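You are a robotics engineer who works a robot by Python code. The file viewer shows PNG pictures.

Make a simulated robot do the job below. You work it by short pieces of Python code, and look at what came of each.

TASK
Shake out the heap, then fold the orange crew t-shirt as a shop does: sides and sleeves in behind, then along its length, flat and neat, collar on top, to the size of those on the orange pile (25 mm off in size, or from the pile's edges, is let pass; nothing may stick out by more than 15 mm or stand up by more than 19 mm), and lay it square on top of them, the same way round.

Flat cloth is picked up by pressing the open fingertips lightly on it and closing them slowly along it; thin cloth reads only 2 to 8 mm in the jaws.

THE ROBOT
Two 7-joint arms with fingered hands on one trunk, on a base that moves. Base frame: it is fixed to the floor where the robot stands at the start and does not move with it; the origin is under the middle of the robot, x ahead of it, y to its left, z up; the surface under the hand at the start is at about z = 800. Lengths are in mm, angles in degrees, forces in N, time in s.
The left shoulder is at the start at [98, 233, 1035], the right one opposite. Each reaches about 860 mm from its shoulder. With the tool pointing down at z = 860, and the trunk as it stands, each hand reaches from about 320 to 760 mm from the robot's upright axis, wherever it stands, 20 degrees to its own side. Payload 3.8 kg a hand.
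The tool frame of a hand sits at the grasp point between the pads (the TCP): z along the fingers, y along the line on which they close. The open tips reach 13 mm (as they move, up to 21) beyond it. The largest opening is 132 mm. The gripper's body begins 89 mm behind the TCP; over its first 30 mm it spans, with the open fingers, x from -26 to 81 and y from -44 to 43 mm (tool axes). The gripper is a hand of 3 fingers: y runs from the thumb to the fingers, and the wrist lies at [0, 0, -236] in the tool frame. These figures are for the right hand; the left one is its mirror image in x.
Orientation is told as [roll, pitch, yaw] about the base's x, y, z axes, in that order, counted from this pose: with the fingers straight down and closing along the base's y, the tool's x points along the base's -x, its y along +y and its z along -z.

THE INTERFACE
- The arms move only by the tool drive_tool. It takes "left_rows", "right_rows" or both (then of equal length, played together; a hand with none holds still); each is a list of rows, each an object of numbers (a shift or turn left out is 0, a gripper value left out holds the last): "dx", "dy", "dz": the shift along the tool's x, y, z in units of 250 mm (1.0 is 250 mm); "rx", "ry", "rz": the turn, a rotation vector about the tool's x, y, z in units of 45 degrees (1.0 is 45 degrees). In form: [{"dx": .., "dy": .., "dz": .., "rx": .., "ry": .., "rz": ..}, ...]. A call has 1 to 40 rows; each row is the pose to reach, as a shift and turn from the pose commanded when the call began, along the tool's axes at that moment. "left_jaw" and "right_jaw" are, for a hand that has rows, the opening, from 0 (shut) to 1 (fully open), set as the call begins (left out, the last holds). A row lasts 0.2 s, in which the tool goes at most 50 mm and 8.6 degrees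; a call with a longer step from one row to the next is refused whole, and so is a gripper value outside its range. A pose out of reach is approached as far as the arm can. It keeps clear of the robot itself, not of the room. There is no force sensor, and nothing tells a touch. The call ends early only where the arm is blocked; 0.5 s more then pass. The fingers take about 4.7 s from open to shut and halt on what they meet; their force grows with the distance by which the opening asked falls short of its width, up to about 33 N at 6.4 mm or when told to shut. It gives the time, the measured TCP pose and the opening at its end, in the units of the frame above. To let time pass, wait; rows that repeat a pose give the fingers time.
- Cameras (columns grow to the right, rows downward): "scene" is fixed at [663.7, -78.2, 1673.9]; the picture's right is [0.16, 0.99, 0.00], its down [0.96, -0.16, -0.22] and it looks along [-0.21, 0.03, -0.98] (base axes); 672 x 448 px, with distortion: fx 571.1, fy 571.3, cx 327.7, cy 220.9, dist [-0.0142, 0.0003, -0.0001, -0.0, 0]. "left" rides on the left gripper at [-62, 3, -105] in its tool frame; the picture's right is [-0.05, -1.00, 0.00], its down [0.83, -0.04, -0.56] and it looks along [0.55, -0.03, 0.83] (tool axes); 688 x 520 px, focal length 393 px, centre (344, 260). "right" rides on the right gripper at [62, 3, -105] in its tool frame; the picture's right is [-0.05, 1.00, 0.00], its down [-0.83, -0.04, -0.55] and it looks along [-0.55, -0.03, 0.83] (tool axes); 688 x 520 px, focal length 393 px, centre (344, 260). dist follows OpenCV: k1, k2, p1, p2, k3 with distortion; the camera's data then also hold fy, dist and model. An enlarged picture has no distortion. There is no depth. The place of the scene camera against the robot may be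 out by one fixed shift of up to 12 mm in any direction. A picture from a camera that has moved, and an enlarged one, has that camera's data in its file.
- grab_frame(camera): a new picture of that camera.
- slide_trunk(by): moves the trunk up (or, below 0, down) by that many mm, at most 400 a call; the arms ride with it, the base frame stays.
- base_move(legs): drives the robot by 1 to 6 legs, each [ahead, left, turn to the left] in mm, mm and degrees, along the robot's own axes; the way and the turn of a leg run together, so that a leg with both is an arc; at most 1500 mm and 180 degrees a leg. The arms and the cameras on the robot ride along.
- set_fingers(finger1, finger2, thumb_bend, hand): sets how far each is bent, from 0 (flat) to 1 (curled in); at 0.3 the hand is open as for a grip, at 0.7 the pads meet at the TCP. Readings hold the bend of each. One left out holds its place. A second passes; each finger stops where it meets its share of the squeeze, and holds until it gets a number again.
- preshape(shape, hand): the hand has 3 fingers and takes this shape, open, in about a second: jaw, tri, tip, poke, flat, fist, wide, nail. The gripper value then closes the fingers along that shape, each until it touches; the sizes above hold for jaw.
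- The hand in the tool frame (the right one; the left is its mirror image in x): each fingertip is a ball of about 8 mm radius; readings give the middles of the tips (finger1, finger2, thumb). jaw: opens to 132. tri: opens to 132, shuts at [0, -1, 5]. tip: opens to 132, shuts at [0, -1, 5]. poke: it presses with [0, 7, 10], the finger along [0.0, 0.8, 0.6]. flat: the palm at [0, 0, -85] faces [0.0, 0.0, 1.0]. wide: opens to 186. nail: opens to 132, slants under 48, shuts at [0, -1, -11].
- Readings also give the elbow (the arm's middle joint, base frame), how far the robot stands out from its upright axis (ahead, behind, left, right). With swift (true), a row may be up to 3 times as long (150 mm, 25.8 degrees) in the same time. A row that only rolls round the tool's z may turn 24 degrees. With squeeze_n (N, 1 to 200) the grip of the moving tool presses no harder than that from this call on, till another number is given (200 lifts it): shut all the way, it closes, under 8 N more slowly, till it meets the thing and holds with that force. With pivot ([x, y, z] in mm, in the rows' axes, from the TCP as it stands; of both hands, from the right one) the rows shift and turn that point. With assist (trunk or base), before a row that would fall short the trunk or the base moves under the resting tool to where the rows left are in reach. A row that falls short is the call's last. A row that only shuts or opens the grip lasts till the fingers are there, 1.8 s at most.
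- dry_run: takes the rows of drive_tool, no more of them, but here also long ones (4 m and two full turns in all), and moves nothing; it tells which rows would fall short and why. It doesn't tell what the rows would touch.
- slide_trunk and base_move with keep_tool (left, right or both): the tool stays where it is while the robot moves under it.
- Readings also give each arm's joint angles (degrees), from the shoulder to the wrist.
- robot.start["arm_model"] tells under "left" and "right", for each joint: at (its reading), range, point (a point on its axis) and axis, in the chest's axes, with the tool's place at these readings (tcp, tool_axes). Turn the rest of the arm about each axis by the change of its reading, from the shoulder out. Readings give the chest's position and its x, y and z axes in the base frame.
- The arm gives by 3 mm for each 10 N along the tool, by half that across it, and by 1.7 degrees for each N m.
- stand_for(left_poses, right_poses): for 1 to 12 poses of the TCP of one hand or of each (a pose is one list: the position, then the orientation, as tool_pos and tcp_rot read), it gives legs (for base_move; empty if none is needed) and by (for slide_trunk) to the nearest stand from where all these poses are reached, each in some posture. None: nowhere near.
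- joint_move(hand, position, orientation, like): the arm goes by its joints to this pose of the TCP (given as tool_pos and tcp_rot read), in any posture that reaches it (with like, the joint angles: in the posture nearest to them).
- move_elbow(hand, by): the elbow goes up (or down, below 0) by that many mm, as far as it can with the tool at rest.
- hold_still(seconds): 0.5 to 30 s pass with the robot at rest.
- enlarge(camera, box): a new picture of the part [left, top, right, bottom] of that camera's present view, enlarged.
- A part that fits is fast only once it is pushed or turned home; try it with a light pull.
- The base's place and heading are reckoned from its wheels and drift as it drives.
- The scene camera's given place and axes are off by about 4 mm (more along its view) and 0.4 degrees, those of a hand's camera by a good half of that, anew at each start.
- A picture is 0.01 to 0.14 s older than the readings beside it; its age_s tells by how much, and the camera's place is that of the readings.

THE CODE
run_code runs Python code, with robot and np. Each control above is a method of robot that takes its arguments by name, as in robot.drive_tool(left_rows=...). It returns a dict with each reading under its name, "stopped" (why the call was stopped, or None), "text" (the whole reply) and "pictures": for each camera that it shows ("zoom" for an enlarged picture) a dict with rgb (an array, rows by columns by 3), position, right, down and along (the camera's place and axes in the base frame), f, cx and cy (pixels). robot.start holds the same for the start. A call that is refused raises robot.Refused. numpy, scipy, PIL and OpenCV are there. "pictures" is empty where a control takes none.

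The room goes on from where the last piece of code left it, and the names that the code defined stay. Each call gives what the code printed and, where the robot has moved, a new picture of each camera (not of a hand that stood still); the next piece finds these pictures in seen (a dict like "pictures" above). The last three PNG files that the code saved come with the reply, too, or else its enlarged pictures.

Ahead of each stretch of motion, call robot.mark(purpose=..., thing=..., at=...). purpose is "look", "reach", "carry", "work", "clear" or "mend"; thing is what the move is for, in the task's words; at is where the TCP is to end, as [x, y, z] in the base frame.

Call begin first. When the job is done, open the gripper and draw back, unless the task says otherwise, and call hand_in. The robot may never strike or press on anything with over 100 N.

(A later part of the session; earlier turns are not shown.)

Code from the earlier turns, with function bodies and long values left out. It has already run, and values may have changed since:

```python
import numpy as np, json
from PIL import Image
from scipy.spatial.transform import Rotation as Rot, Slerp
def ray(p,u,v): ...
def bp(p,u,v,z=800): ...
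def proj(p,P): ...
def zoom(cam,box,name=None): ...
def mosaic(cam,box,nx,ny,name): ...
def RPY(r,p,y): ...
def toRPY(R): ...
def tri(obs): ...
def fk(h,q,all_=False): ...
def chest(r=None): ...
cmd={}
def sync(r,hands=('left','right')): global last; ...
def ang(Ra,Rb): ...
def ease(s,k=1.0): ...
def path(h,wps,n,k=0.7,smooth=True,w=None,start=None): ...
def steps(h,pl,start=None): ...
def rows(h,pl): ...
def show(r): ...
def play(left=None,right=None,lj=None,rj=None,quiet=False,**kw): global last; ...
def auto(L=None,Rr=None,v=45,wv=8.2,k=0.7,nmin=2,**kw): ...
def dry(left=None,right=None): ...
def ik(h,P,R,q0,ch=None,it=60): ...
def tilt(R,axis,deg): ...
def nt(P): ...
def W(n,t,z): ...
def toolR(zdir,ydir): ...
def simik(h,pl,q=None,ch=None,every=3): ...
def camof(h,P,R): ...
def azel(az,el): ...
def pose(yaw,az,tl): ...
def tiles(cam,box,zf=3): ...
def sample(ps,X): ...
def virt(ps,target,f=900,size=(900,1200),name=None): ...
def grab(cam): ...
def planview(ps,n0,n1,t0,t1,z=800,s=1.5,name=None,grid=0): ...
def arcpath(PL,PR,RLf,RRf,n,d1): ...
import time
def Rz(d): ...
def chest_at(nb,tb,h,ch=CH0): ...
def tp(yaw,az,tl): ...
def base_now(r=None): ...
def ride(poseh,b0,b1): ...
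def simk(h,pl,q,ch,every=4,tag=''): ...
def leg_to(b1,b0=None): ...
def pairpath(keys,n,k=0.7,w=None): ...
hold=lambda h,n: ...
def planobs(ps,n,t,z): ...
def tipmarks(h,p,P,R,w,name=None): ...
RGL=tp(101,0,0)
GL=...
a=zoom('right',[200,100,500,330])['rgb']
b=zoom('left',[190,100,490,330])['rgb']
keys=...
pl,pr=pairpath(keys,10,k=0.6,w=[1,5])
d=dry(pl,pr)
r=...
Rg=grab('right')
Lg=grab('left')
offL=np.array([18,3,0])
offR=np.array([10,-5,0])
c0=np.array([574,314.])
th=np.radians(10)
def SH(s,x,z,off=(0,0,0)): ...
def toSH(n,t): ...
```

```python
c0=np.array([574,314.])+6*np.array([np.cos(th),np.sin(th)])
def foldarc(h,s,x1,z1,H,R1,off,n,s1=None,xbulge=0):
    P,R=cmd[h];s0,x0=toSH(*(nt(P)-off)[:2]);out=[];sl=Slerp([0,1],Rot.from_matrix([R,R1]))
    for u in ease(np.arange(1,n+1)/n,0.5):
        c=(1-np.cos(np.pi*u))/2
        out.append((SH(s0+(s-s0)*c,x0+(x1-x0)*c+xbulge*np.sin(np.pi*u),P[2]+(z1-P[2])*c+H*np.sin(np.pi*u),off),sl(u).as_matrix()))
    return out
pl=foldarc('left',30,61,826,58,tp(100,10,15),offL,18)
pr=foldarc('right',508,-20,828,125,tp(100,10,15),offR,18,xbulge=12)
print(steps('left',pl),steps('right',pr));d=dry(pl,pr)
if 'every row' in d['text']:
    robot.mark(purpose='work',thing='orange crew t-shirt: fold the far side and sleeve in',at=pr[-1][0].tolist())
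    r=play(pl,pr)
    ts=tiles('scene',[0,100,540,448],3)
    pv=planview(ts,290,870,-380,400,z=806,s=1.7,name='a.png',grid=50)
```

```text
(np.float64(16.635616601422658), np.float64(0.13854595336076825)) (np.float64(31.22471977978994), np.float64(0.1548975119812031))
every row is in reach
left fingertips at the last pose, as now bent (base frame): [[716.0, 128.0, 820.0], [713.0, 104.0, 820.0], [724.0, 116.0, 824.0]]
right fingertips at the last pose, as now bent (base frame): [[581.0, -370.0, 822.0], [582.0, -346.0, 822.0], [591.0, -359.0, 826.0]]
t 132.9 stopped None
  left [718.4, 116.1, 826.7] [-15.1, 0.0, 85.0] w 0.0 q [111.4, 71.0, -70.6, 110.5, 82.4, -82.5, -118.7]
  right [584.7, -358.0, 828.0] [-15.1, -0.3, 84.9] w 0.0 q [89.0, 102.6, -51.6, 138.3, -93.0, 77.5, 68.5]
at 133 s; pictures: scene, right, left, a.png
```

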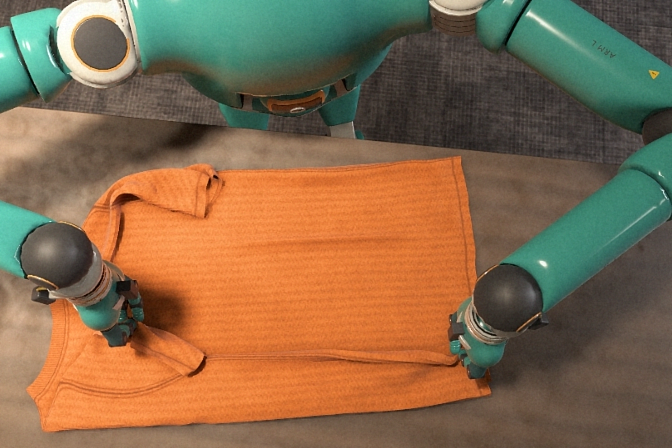

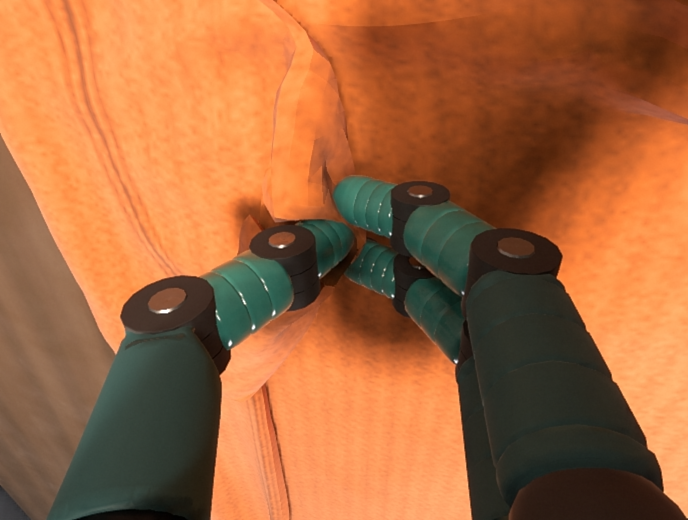

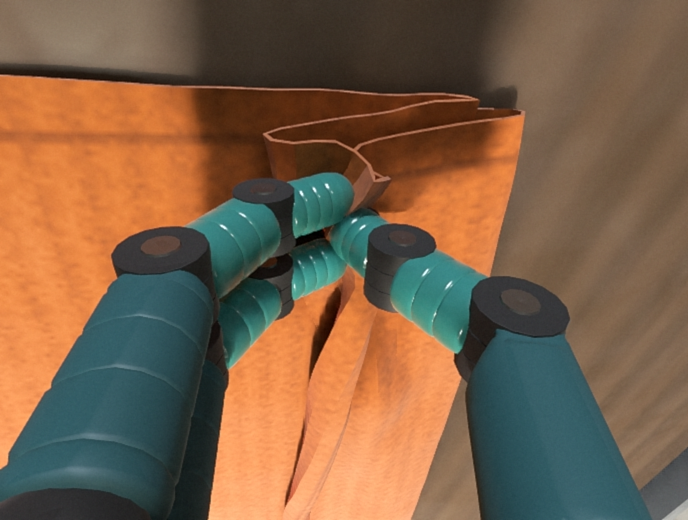

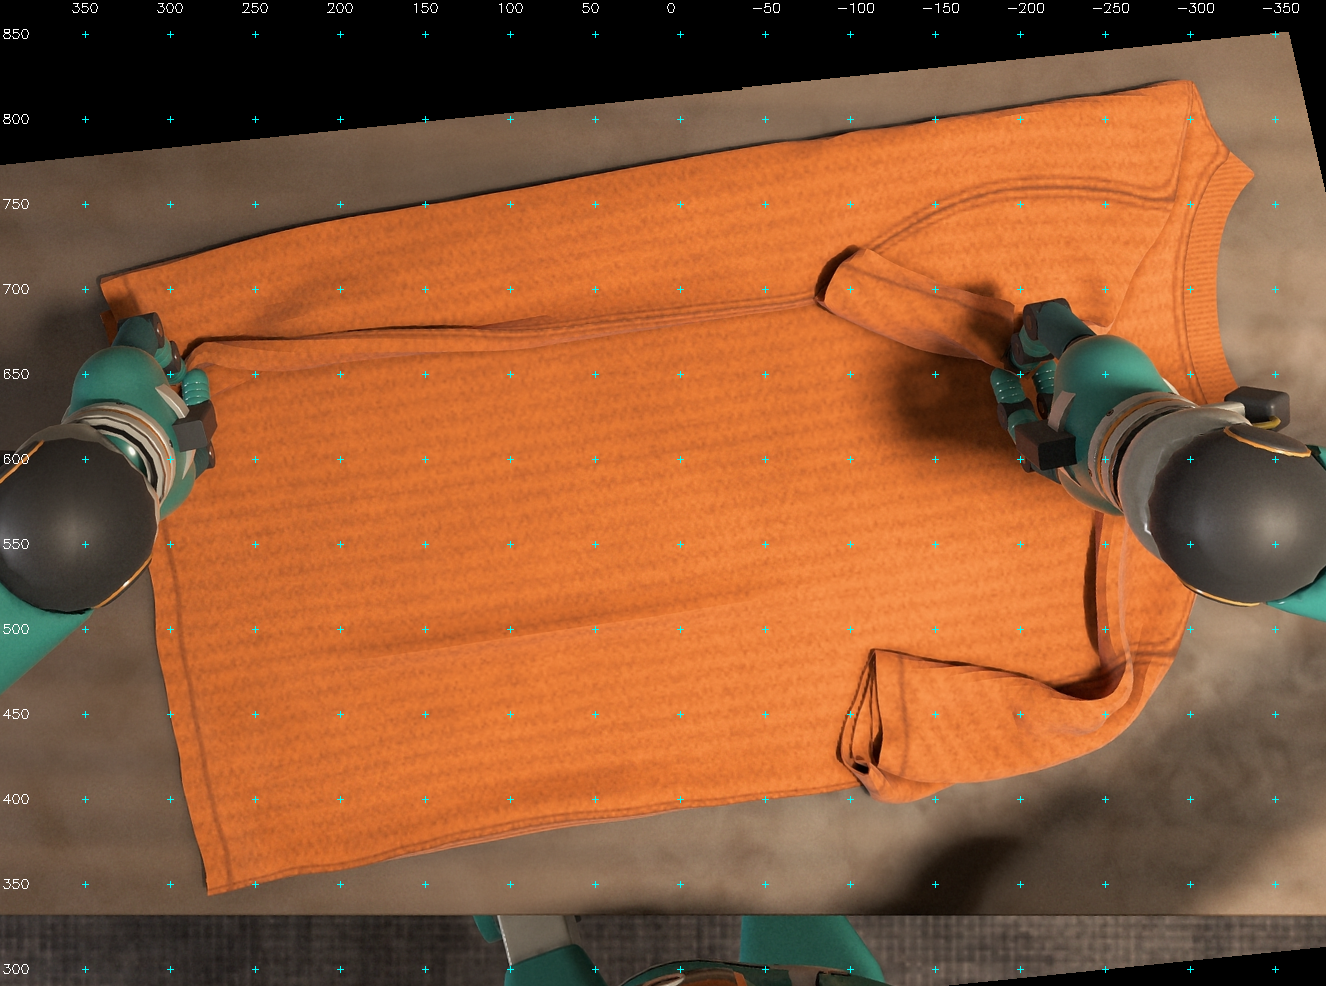

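```python
robot.mark(purpose='clear',thing='orange crew t-shirt',at=SH(508,-90,940,offR).tolist())
pl=hold('left',4)+path('left',[(SH(28,50,860,offL),tp(100,10,12)),(SH(0,-40,940,offL),tp(100,10,0))],8)
pr=hold('right',4)+path('right',[(SH(508,-32,865,offR),tp(100,10,12)),(SH(530,-90,960,offR),tp(100,10,0))],8)
d=dry(pl,pr)
if 'every row' in d['text']:
    r=play(pl,pr,lj=34,rj=34);time.sleep(1)
    ts=tiles('scene',[0,100,540,448],3)
    pv=planview(ts,290,870,-380,400,z=806,s=1.7,name='a.png',grid=50)
```

```text
every row is in reach
left fingertips at the last pose, as now bent (base frame): [[616.0, 167.0, 935.0], [613.0, 143.0, 935.0], [625.0, 154.0, 936.0]]
right fingertips at the last pose, as now bent (base frame): [[507.0, -385.0, 955.0], [509.0, -361.0, 955.0], [518.0, -374.0, 957.0]]
t 136.5 stopped None
  left [620.5, 155.3, 940.9] [-0.2, -0.1, 85.1] w 35.2 q [121.1, 79.9, -62.8, 113.3, 109.1, -102.1, -120.2]
  right [513.5, -374.3, 960.0] [-0.2, -0.1, 85.0] w 35.6 q [102.4, 107.2, -39.5, 129.3, -58.9, 102.6, 60.8]
at 136 s; pictures: scene, right, left, a.png
```

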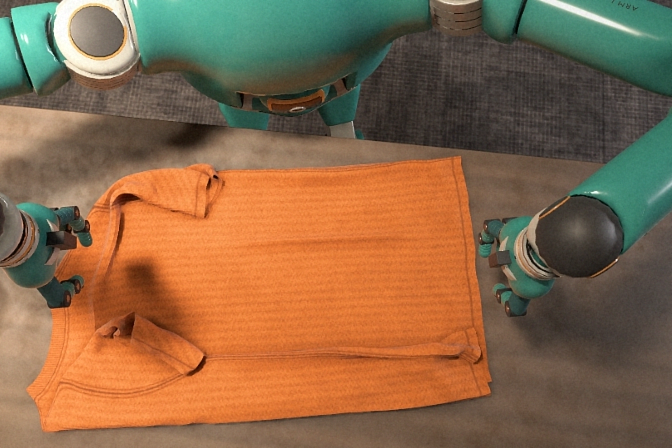

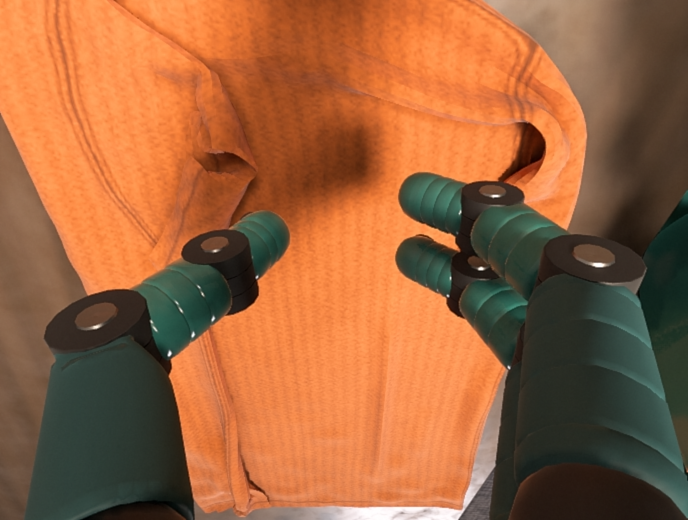

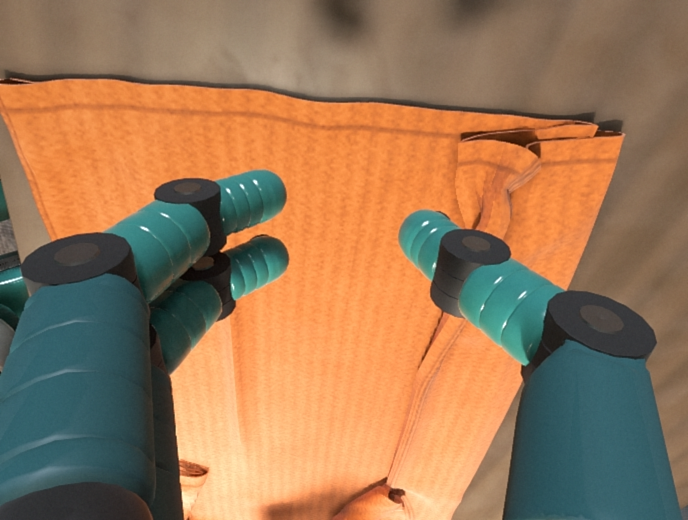

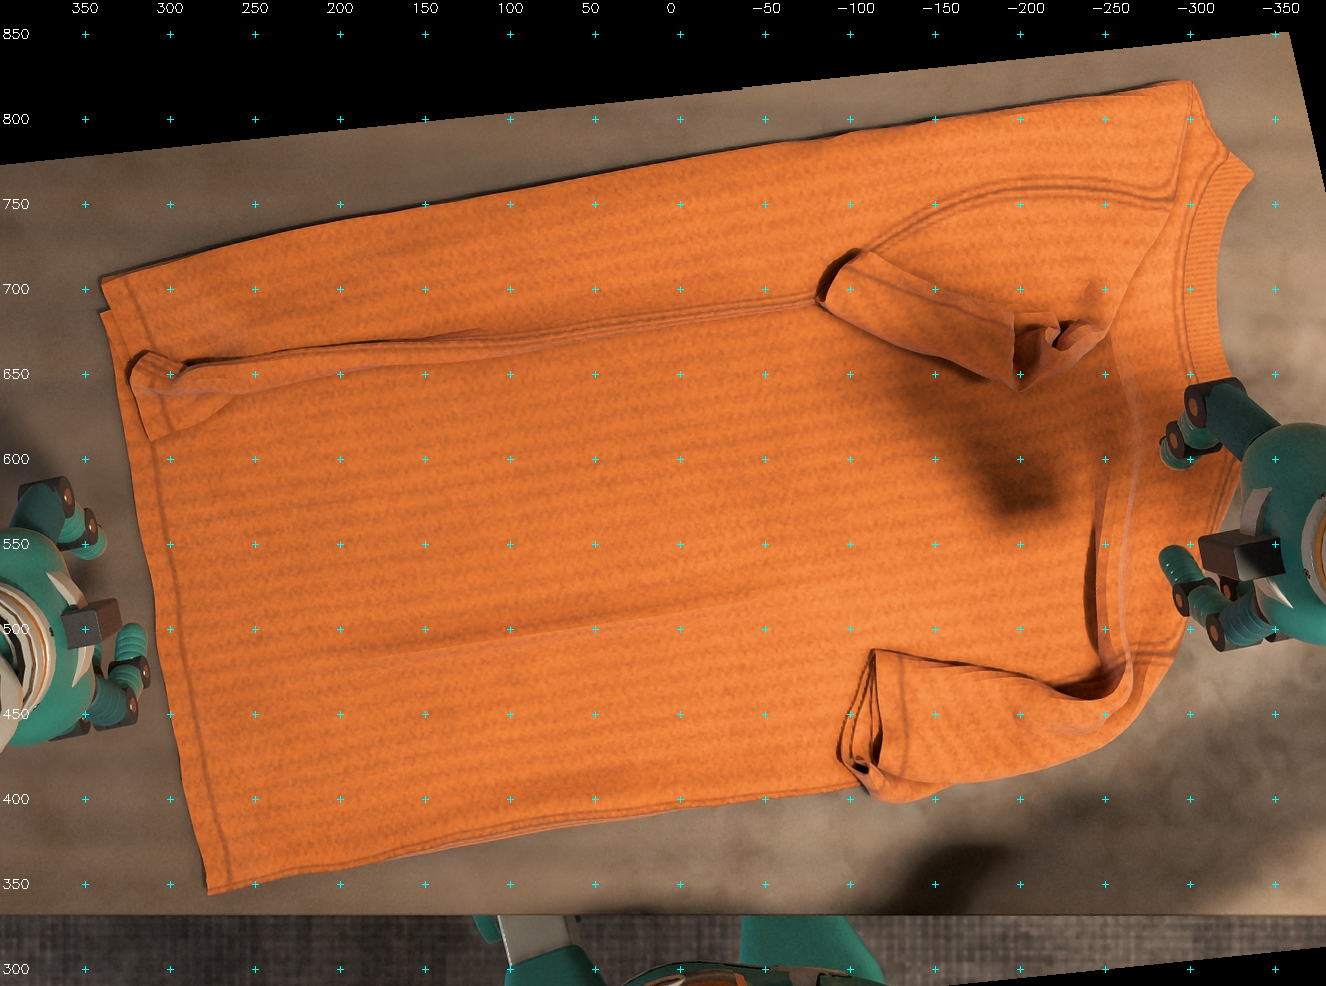

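```python
t6=tiles('scene',[50,150,240,400],6)
planview(t6,380,760,-350,-60,z=812,s=3.5,name='a.png',grid=50)
tr=tiles('right',[130,0,330,280],5)
V10=virt(tr,W(680,-190,815),f=1700,size=(1000,900),name='b.png')
tr2=tiles('right',[430,0,620,280],5)
V11=virt(tr2,W(460,-230,815),f=1700,size=(1000,900),name='c.png')
```

```text
at 136 s; pictures: a.png, b.png, c.png
```

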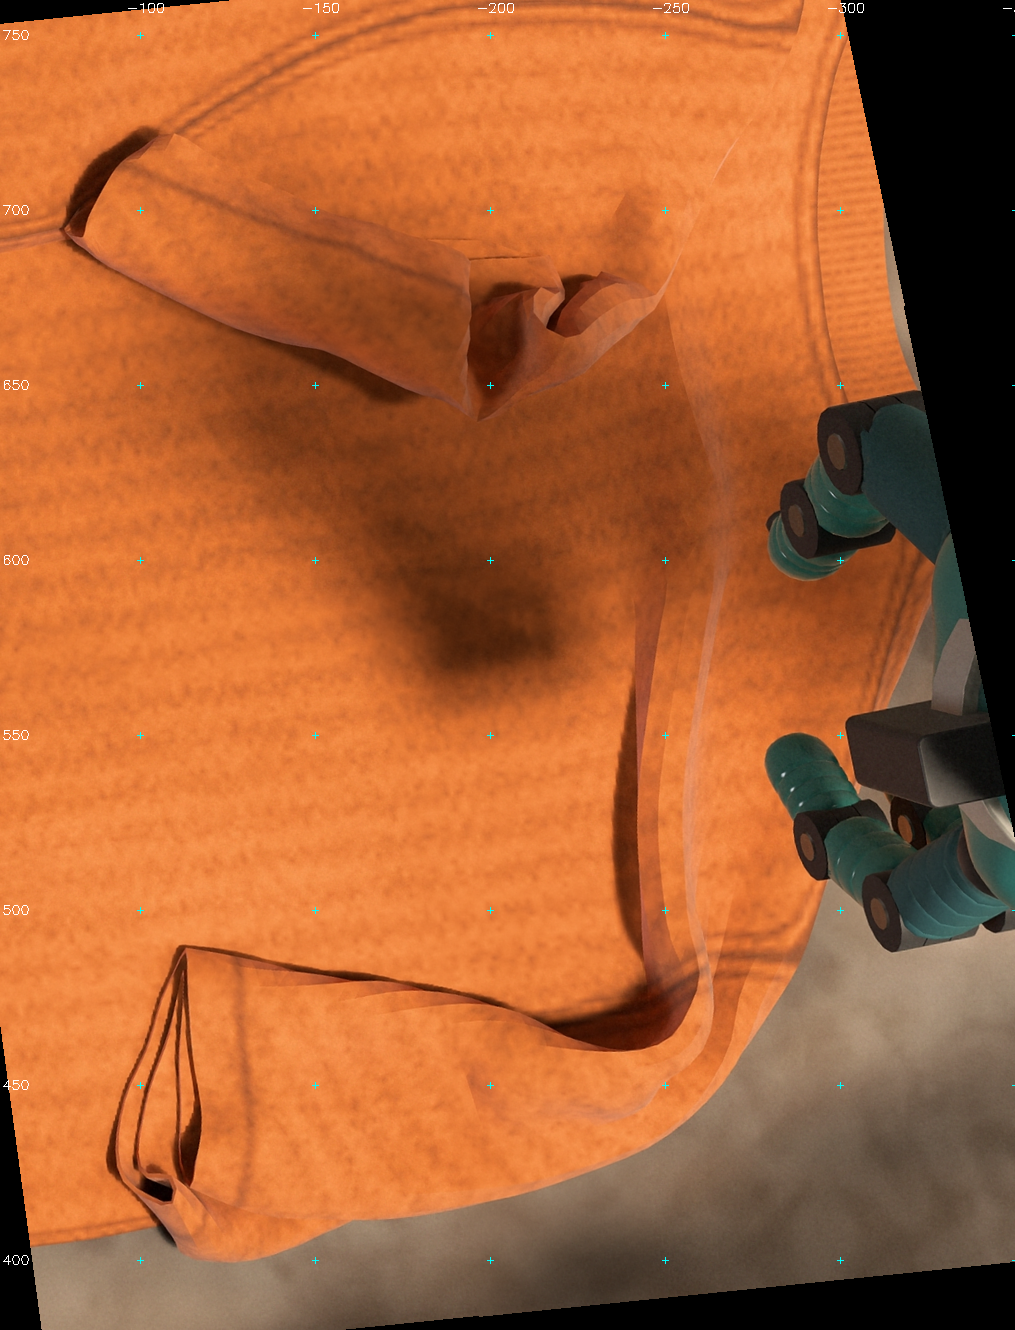

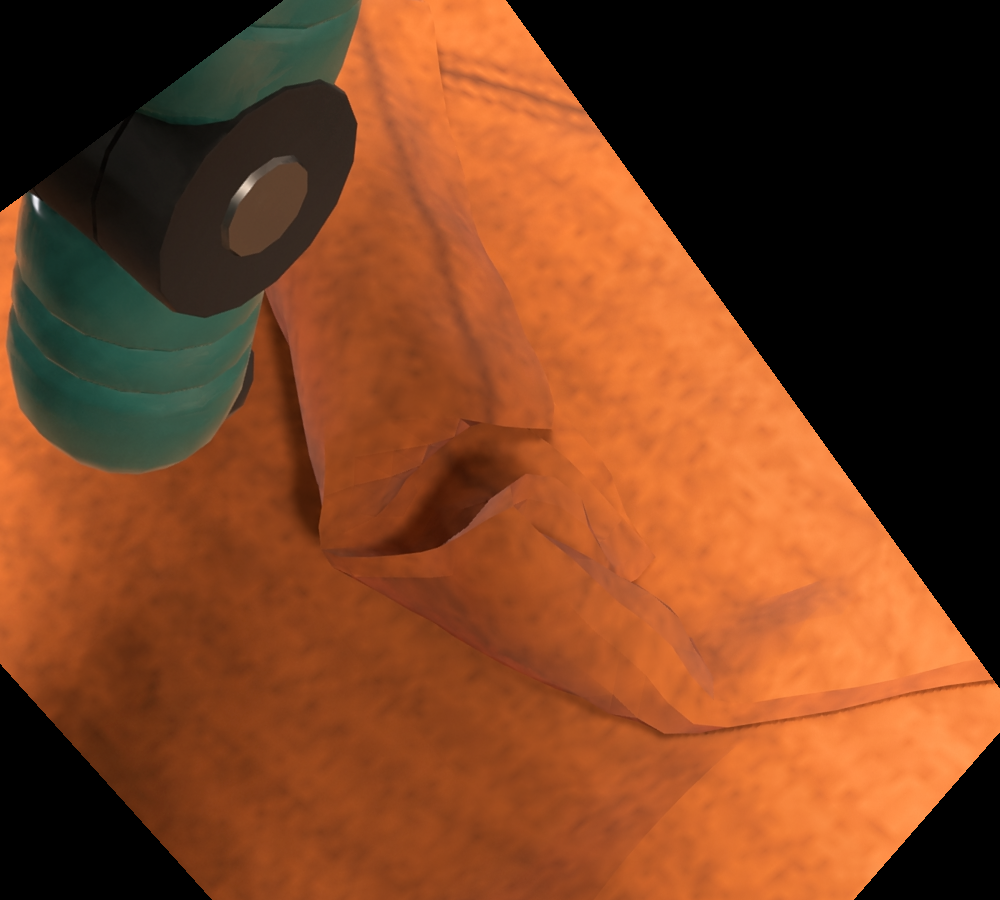

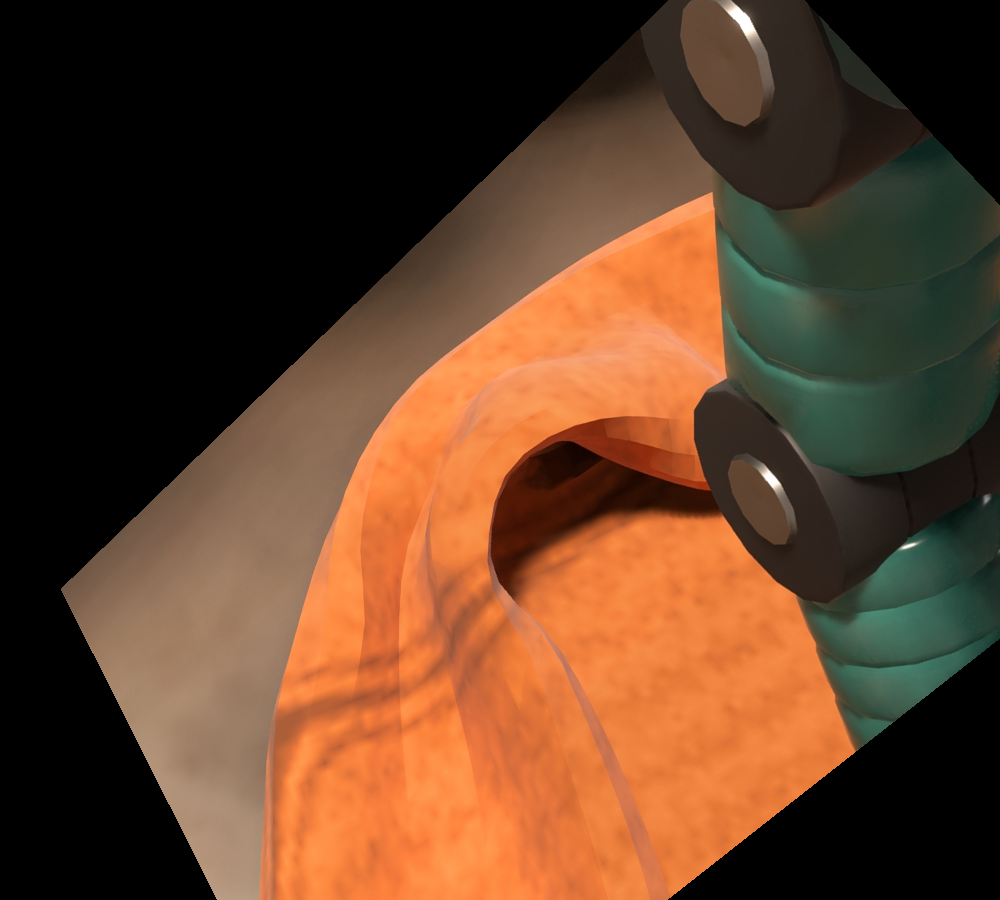

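```python
def shifted(p,off):
    q=dict(p);q['position']=np.array(p['position'])+W(off[0],off[1],0);return q
def trih(ph,uv,ps,n,t,z,off):
    p,u,v=planobs(ps,n,t,z);X,e=tri([(ph,*uv),(shifted(p,off),u,v)]);return nt(X),round(e[0],1)
print('flat ref fold corner',trih(V10,(675,733),t6,674,-247,812,offR))
print('crumple top',trih(V10,(527,475),t6,677,-213,812,offR))
print('crumple 2',trih(V10,(465,422),t6,668,-193,812,offR))
print('apex',trih(V10,(328,553),t6,641,-197,812,offR))
print('shoulder tip',trih(V11,(276,718),t6,485,-288,812,offR))
print('ridge seam',trih(V11,(462,640),t6,487,-261,812,offR))
bN=(60,-10,10)
robot.mark(purpose='reach',thing='orange crew t-shirt (far cuff, then near sleeve and hem corner)',at=W(680,-218,822).tolist())
r=robot.base_move(legs=[leg_to(bN)]);show(r);sync(r);print(base_now(),nt(cmd['left'][0]),nt(cmd['right'][0]))
```

```text
flat ref fold corner (array([ 677.4, -247.2,  815.2]), 7.3)
crumple top (array([ 680.3, -206.4,  836. ]), 6.8)
crumple 2 (array([ 675.7, -190.3,  831.9]), 2.4)
apex (array([ 647.7, -194.6,  830.4]), 3.8)
shoulder tip (array([ 499.9, -282.6,  835.1]), 0.3)
ridge seam (array([ 502.6, -253.9,  841.5]), 0.4)
t 138.2 stopped None
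  left [531.4, 149.8, 940.3] [-0.2, -0.1, 80.2] w 35.2 q [121.1, 79.8, -62.9, 113.2, 109.1, -102.1, -120.2]
  right [379.4, -367.5, 959.8] [-0.2, 0.0, 80.1] w 35.6 q [102.4, 107.0, -39.5, 129.3, -59.0, 102.6, 61.0]
(np.float64(54.68768376311548), np.float64(-15.411270052318049), np.float64(10.27)) [474.2 282.8 940.3] [ 461.9 -256.2  959.8]
at 138 s; pictures: scene, right, left
```

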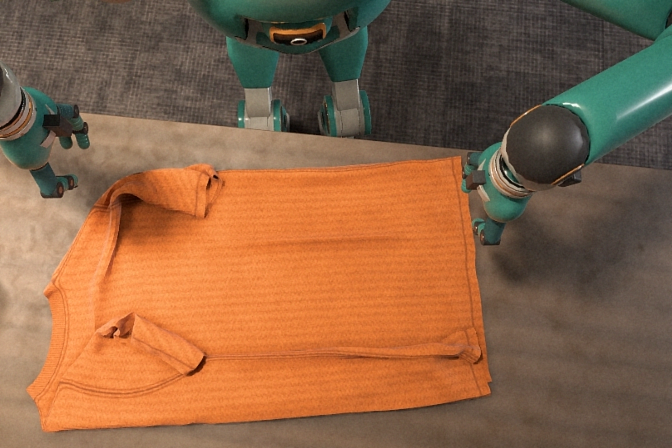

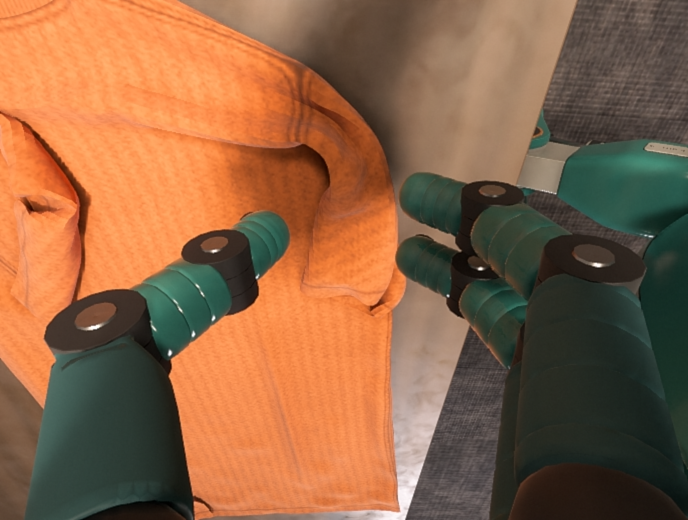

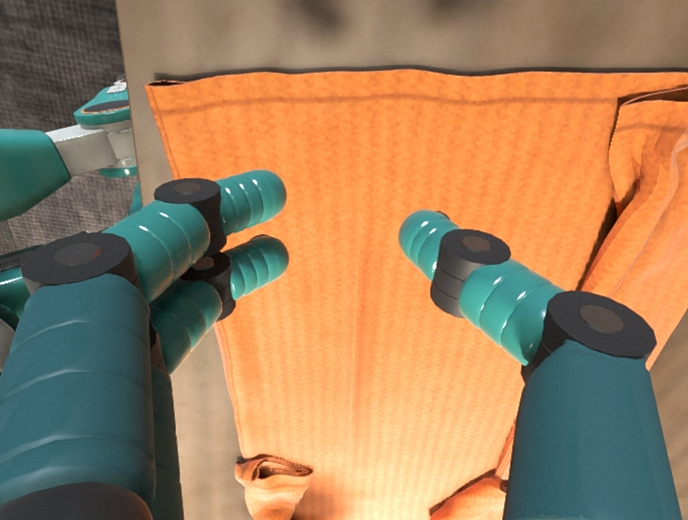

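```python
Sg=grab('scene');Lg=grab('left');Rg=grab('right')
ts=tiles('scene',[0,100,540,448],3)
tl_=tiles('left',[0,0,688,300],3);tr=tiles('right',[0,0,688,340],3)
A=planview(ts,300,760,-360,380,z=804,s=1.6,grid=50)['im']
B=np.hstack([planview(tl_,300,760,10,380,z=804,s=1.6,grid=50)['im'],planview(tr,300,760,-360,10,z=804,s=1.6,grid=50)['im']])
Image.fromarray(np.vstack([A[:,:B.shape[1]],B[:,:A.shape[1]]])).save('a.png')
tr3=tiles('right',[280,200,420,330],6);V12=virt(tr3,W(450,-130,820),f=2500,size=(900,700),name='b.png')
tl3=tiles('left',[220,440,330,520],6);V13=virt(tl3,W(450,-120,820),f=4500,size=(900,600),name='c.png')
```

```text
at 138 s; pictures: a.png, b.png, c.png
```

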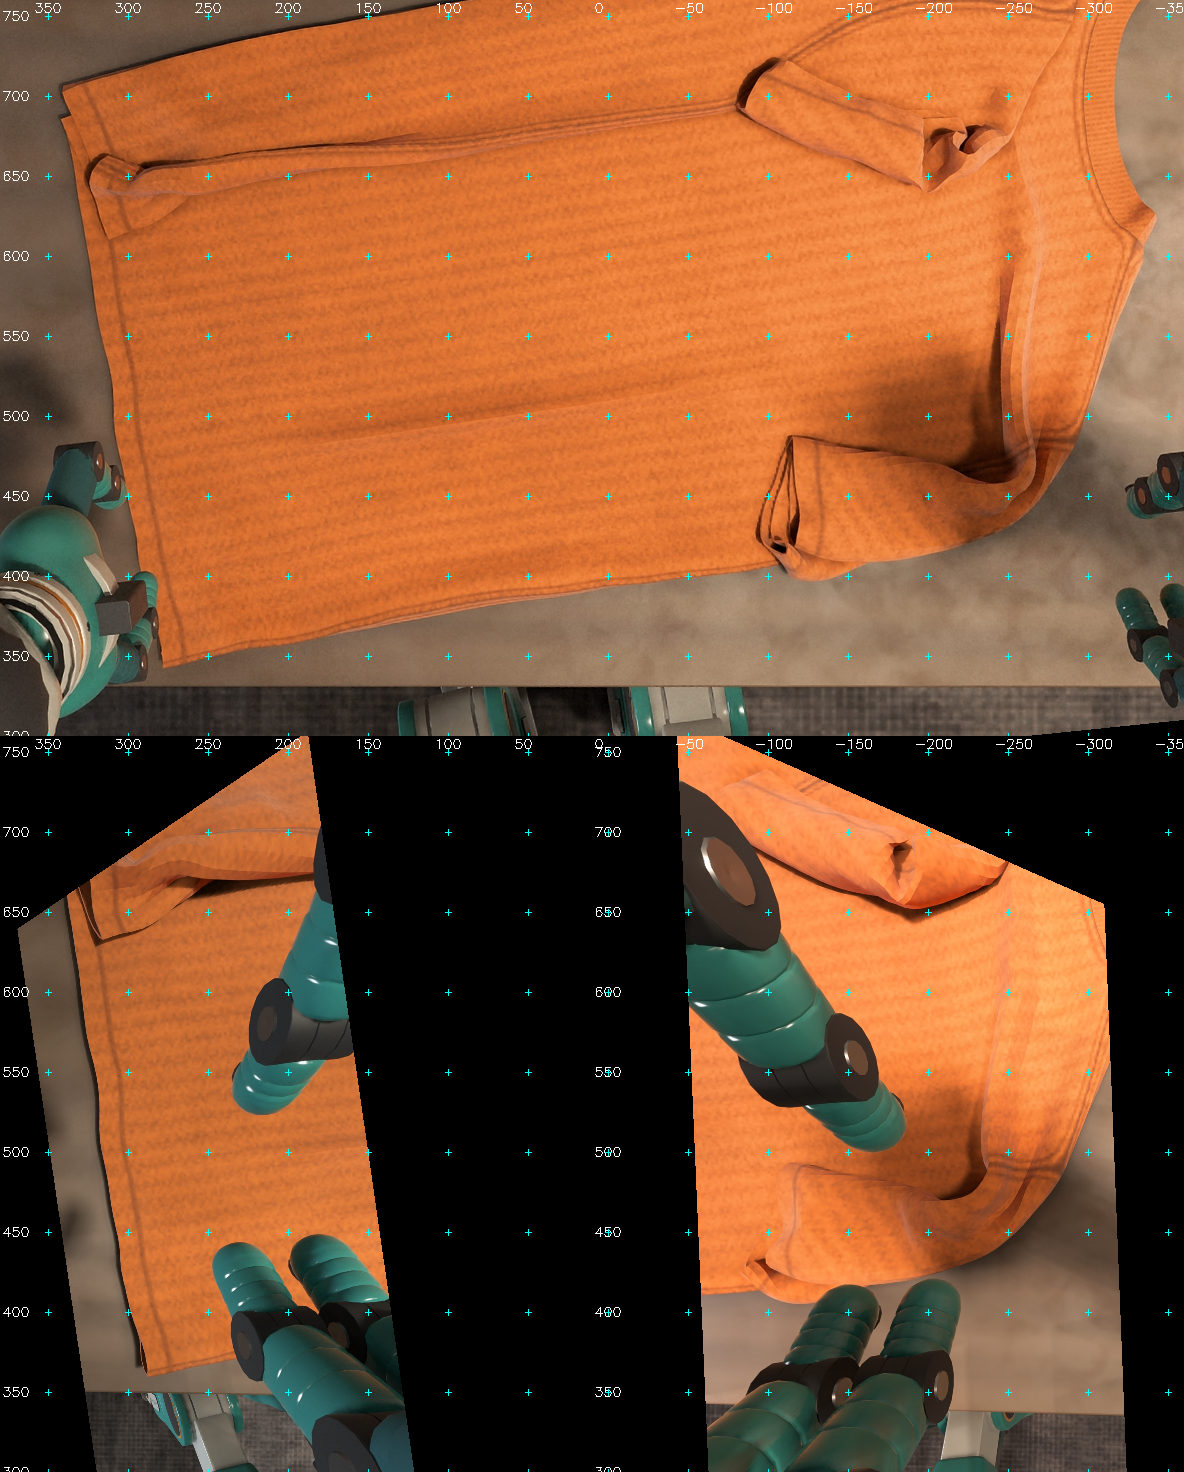

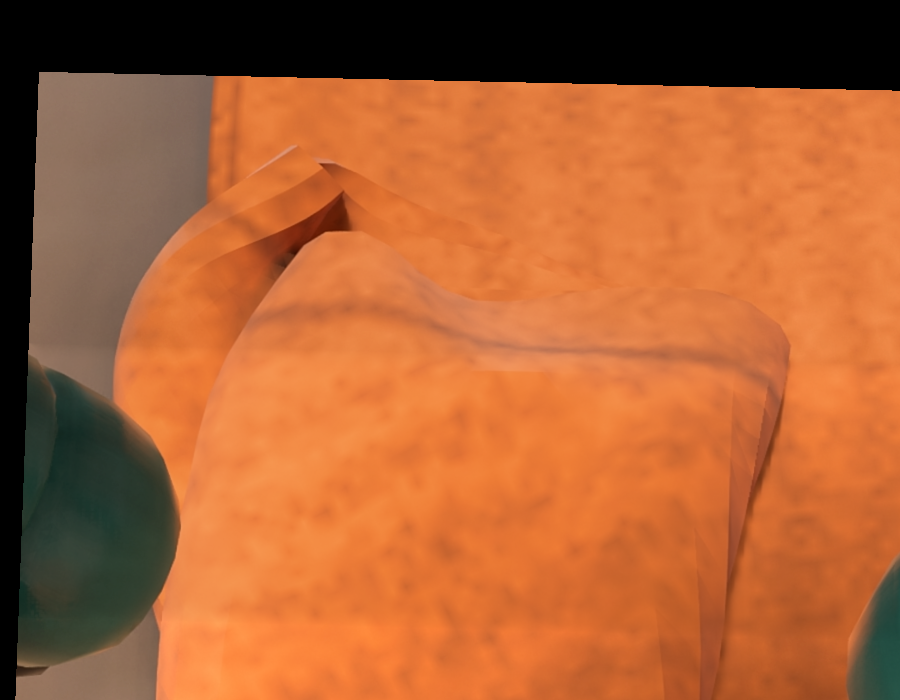

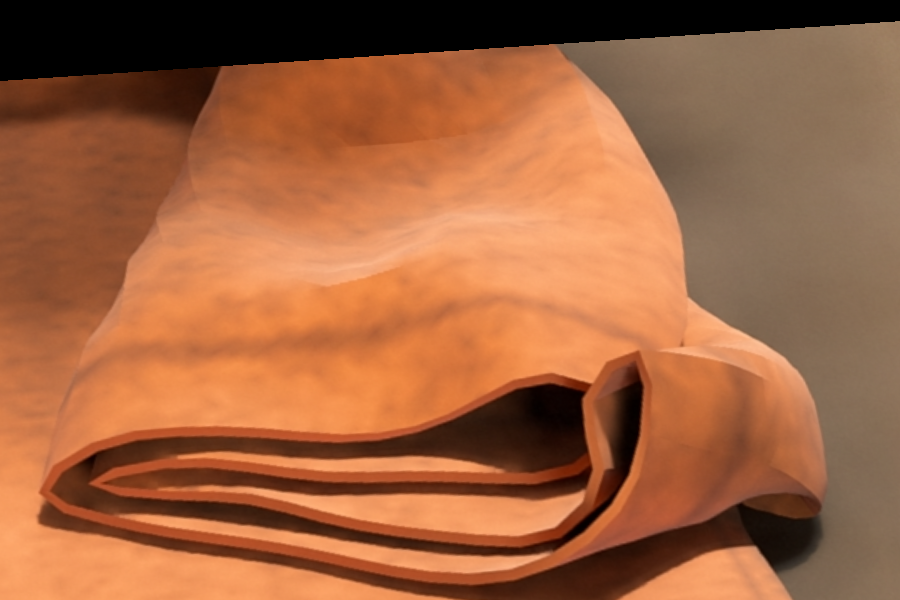

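```python
offL=np.array([18,10,0]);offR=np.array([7,0,0])
GR=W(684,-204,823);RGR=tp(72,0,0);GL=W(378,260,811);RGL=tp(100,0,0)
pl,pr=auto([(GL+[0,0,60],RGL)],[(GR+[0,0,60],RGR)],v=42)
d=dry(pl+[(GL,RGL)],pr+[(GR,RGR)])
if 'every row' in d['text']:
    r=play(pl,pr,lj=34,rj=32)
    za=zoom('right',[200,30,500,260]);zb=zoom('left',[190,30,490,260])
    a=tipmarks('right',za,GR,RGR,32);b=tipmarks('left',zb,GL,RGL,34)
    Image.fromarray(np.hstack([b,a])).save('a.png')
```

```text
every row is in reach
left fingertips at the last pose, as now bent (base frame): [[408.0, 167.0, 806.0], [406.0, 143.0, 806.0], [459.0, 151.0, 807.0]]
right fingertips at the last pose, as now bent (base frame): [[579.0, -371.0, 818.0], [593.0, -351.0, 818.0], [630.0, -389.0, 819.0]]
t 140.2 stopped None
  left [431.9, 153.1, 870.7] [0.0, 0.1, 84.9] w 35.2 q [114.8, 88.2, -63.7, 138.4, 108.2, -90.7, -101.8]
  right [607.4, -374.9, 883.3] [0.1, 0.2, 57.1] w 31.7 q [108.3, 72.8, -57.5, 84.6, -86.8, 103.1, 65.7]
at 140 s; pictures: scene, right, left, a.png
```

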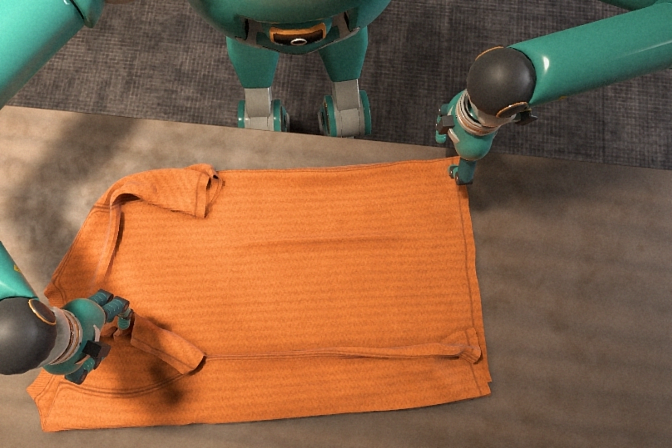

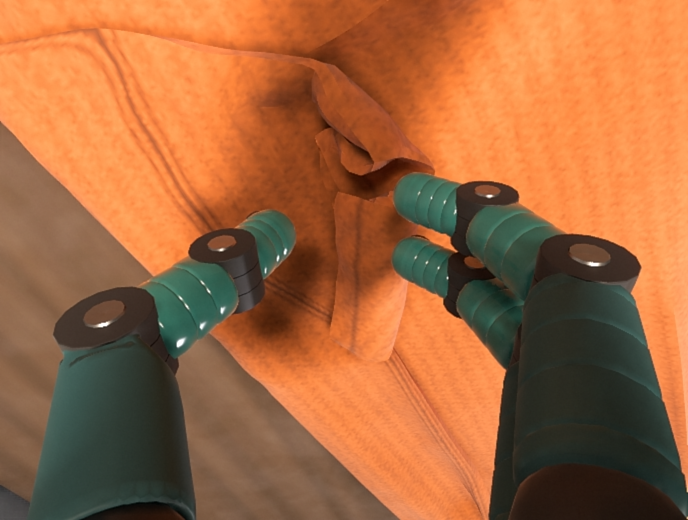

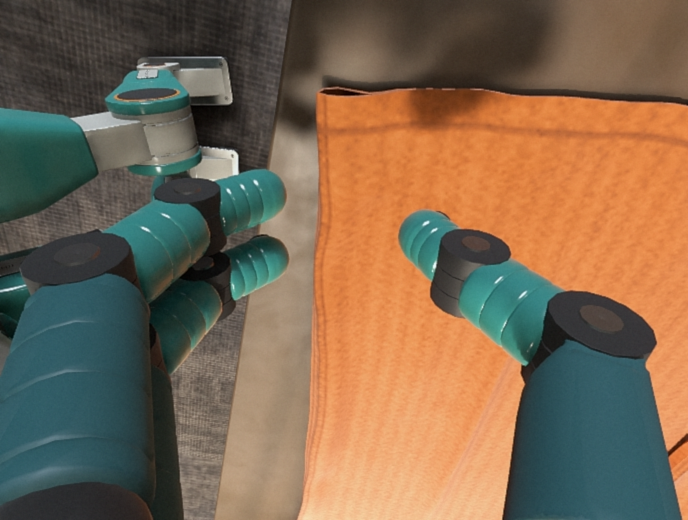

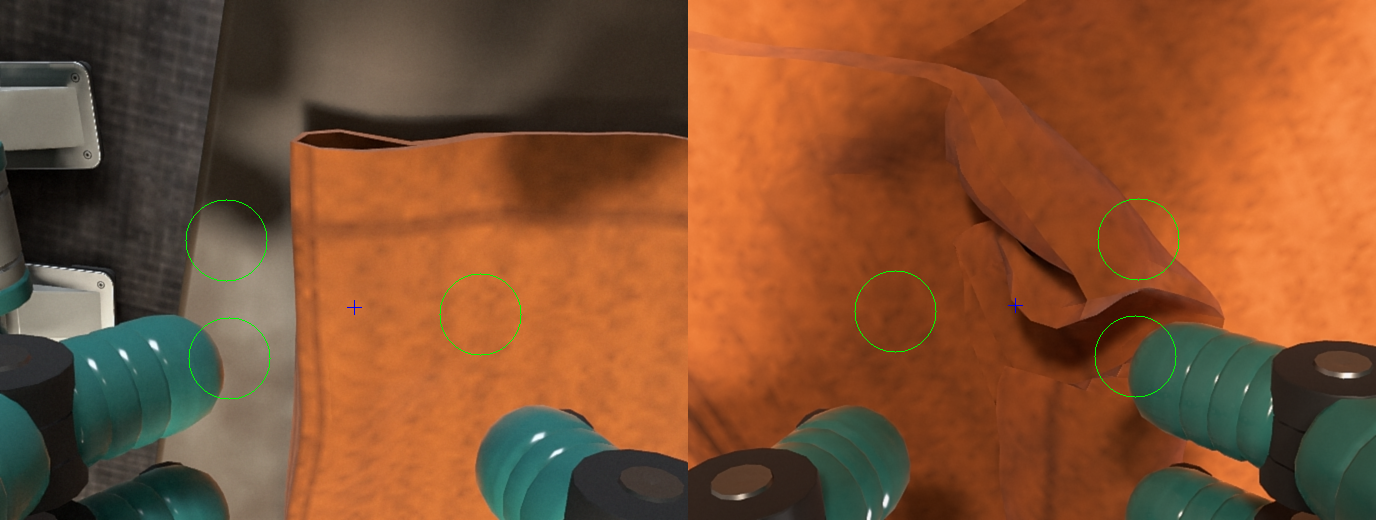

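```python
GR=W(688,-206,823);GL=W(379,264,811)
pl=path('left',[(GL+[0,0,25],RGL),(GL,RGL)],7);pr=path('right',[(GR+[0,0,25],RGR),(GR,RGR)],7)
r=play(pl,pr)
if r['left_tool_pos'][2]<811.6:
    GL=W(379,264,809);r=play([(GL,RGL)]*2,None)
r=play(hold('left',6),hold('right',6),lj=0,rj=0);print(r['left_fingertips'],r['right_fingertips'])
a=zoom('right',[200,100,500,330])['rgb'];b=zoom('left',[190,100,490,330])['rgb'];Image.fromarray(np.hstack([b,a])).save('a.png')
```

```text
t 141.9 stopped None
  left [434.3, 156.3, 813.7] [-0.3, 0.2, 84.8] w 35.4 q [106.5, 87.4, -67.1, 140.3, 97.5, -85.2, -101.5]
  right [609.7, -377.7, 823.3] [0.0, 0.1, 57.2] w 31.9 q [101.9, 72.4, -58.7, 86.0, -89.7, 96.4, 65.3]
t 143.8 stopped None
  left [433.9, 156.0, 814.0] [-0.3, 0.2, 84.8] w 0.0 q [106.6, 87.4, -67.1, 140.4, 97.6, -85.1, -101.5]
  right [609.8, -378.0, 823.9] [0.0, 0.1, 57.2] w 0.0 q [102.0, 72.4, -58.7, 86.0, -89.6, 96.5, 65.3]
[[-12.4, 3.8, 6.2], [12.2, 4.4, 6.2], [0.5, -11.9, 4.6]] [[12.3, 3.8, 5.7], [-11.8, 4.2, 5.7], [0.5, -2.6, 5.1]]
at 144 s; pictures: scene, right, left, a.png
```

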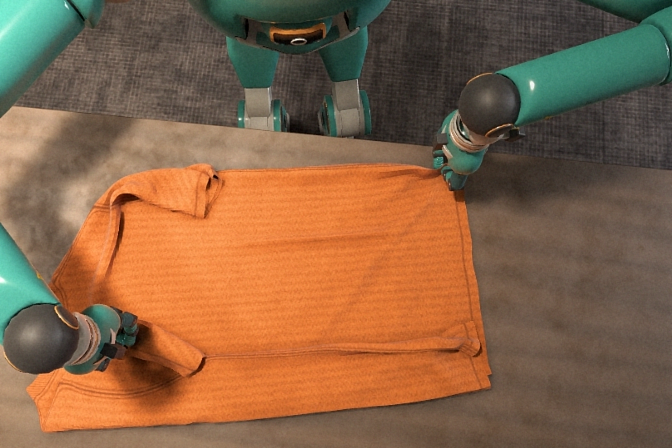

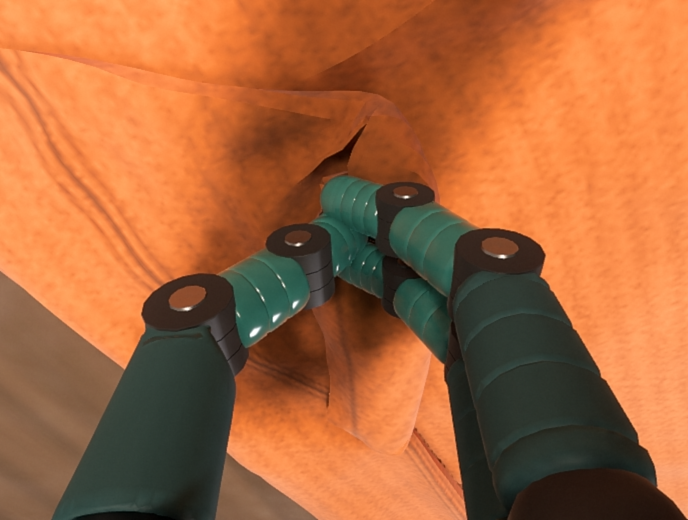

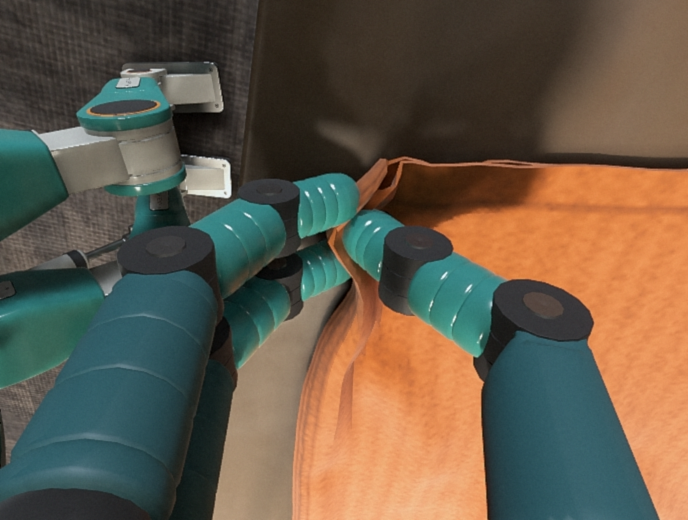

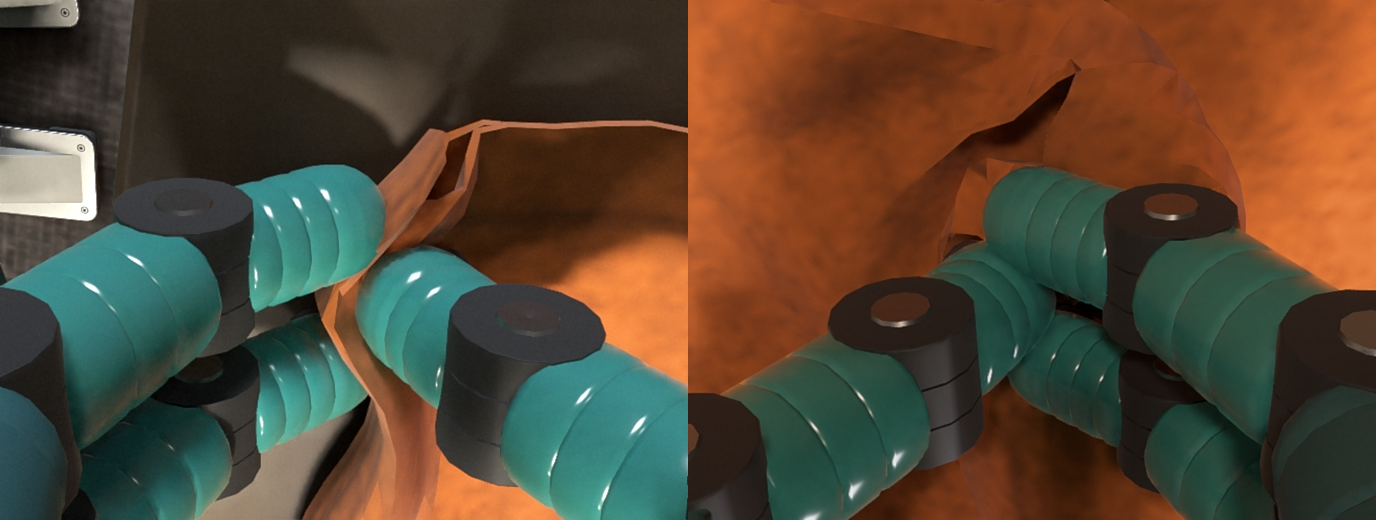

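```python
robot.mark(purpose='mend',thing='orange crew t-shirt (far cuff)',at=W(690,-203,819).tolist())
GR=W(690,-203,819)
r=play(None,[(cmd['right'][0]+[0,0,8],RGR)]*6+[(GR+[0,0,6],RGR),(GR,RGR),(GR,RGR)],rj=32)
a=zoom('right',[200,100,500,330])['rgb']
r=play(None,hold('right',6),rj=0);print(r['right_fingertips'])
b=zoom('right',[200,100,500,330])['rgb'];Image.fromarray(np.hstack([a,b])).save('a.png')
```

```text
t 146.5 stopped None
  left [434.2, 156.2, 813.2] [-0.2, 0.2, 84.8] w 0.0 q [106.5, 87.4, -67.2, 140.3, 97.6, -85.1, -101.6]
  right [612.4, -375.3, 820.1] [0.0, 0.1, 57.2] w 31.0 q [101.9, 71.7, -58.8, 85.4, -90.1, 96.3, 65.3]
t 148.2 stopped None
  left [434.2, 156.3, 813.1] [-0.2, 0.2, 84.8] w 0.0 q [106.5, 87.4, -67.2, 140.3, 97.6, -85.1, -101.6]
  right [612.2, -375.0, 820.5] [0.0, 0.1, 57.2] w 0.0 q [101.9, 71.7, -58.8, 85.5, -90.0, 96.3, 65.4]
[[12.0, 8.0, 6.6], [-10.9, 7.3, 6.8], [0.5, -7.2, 5.7]]
at 148 s; pictures: scene, right, a.png
```

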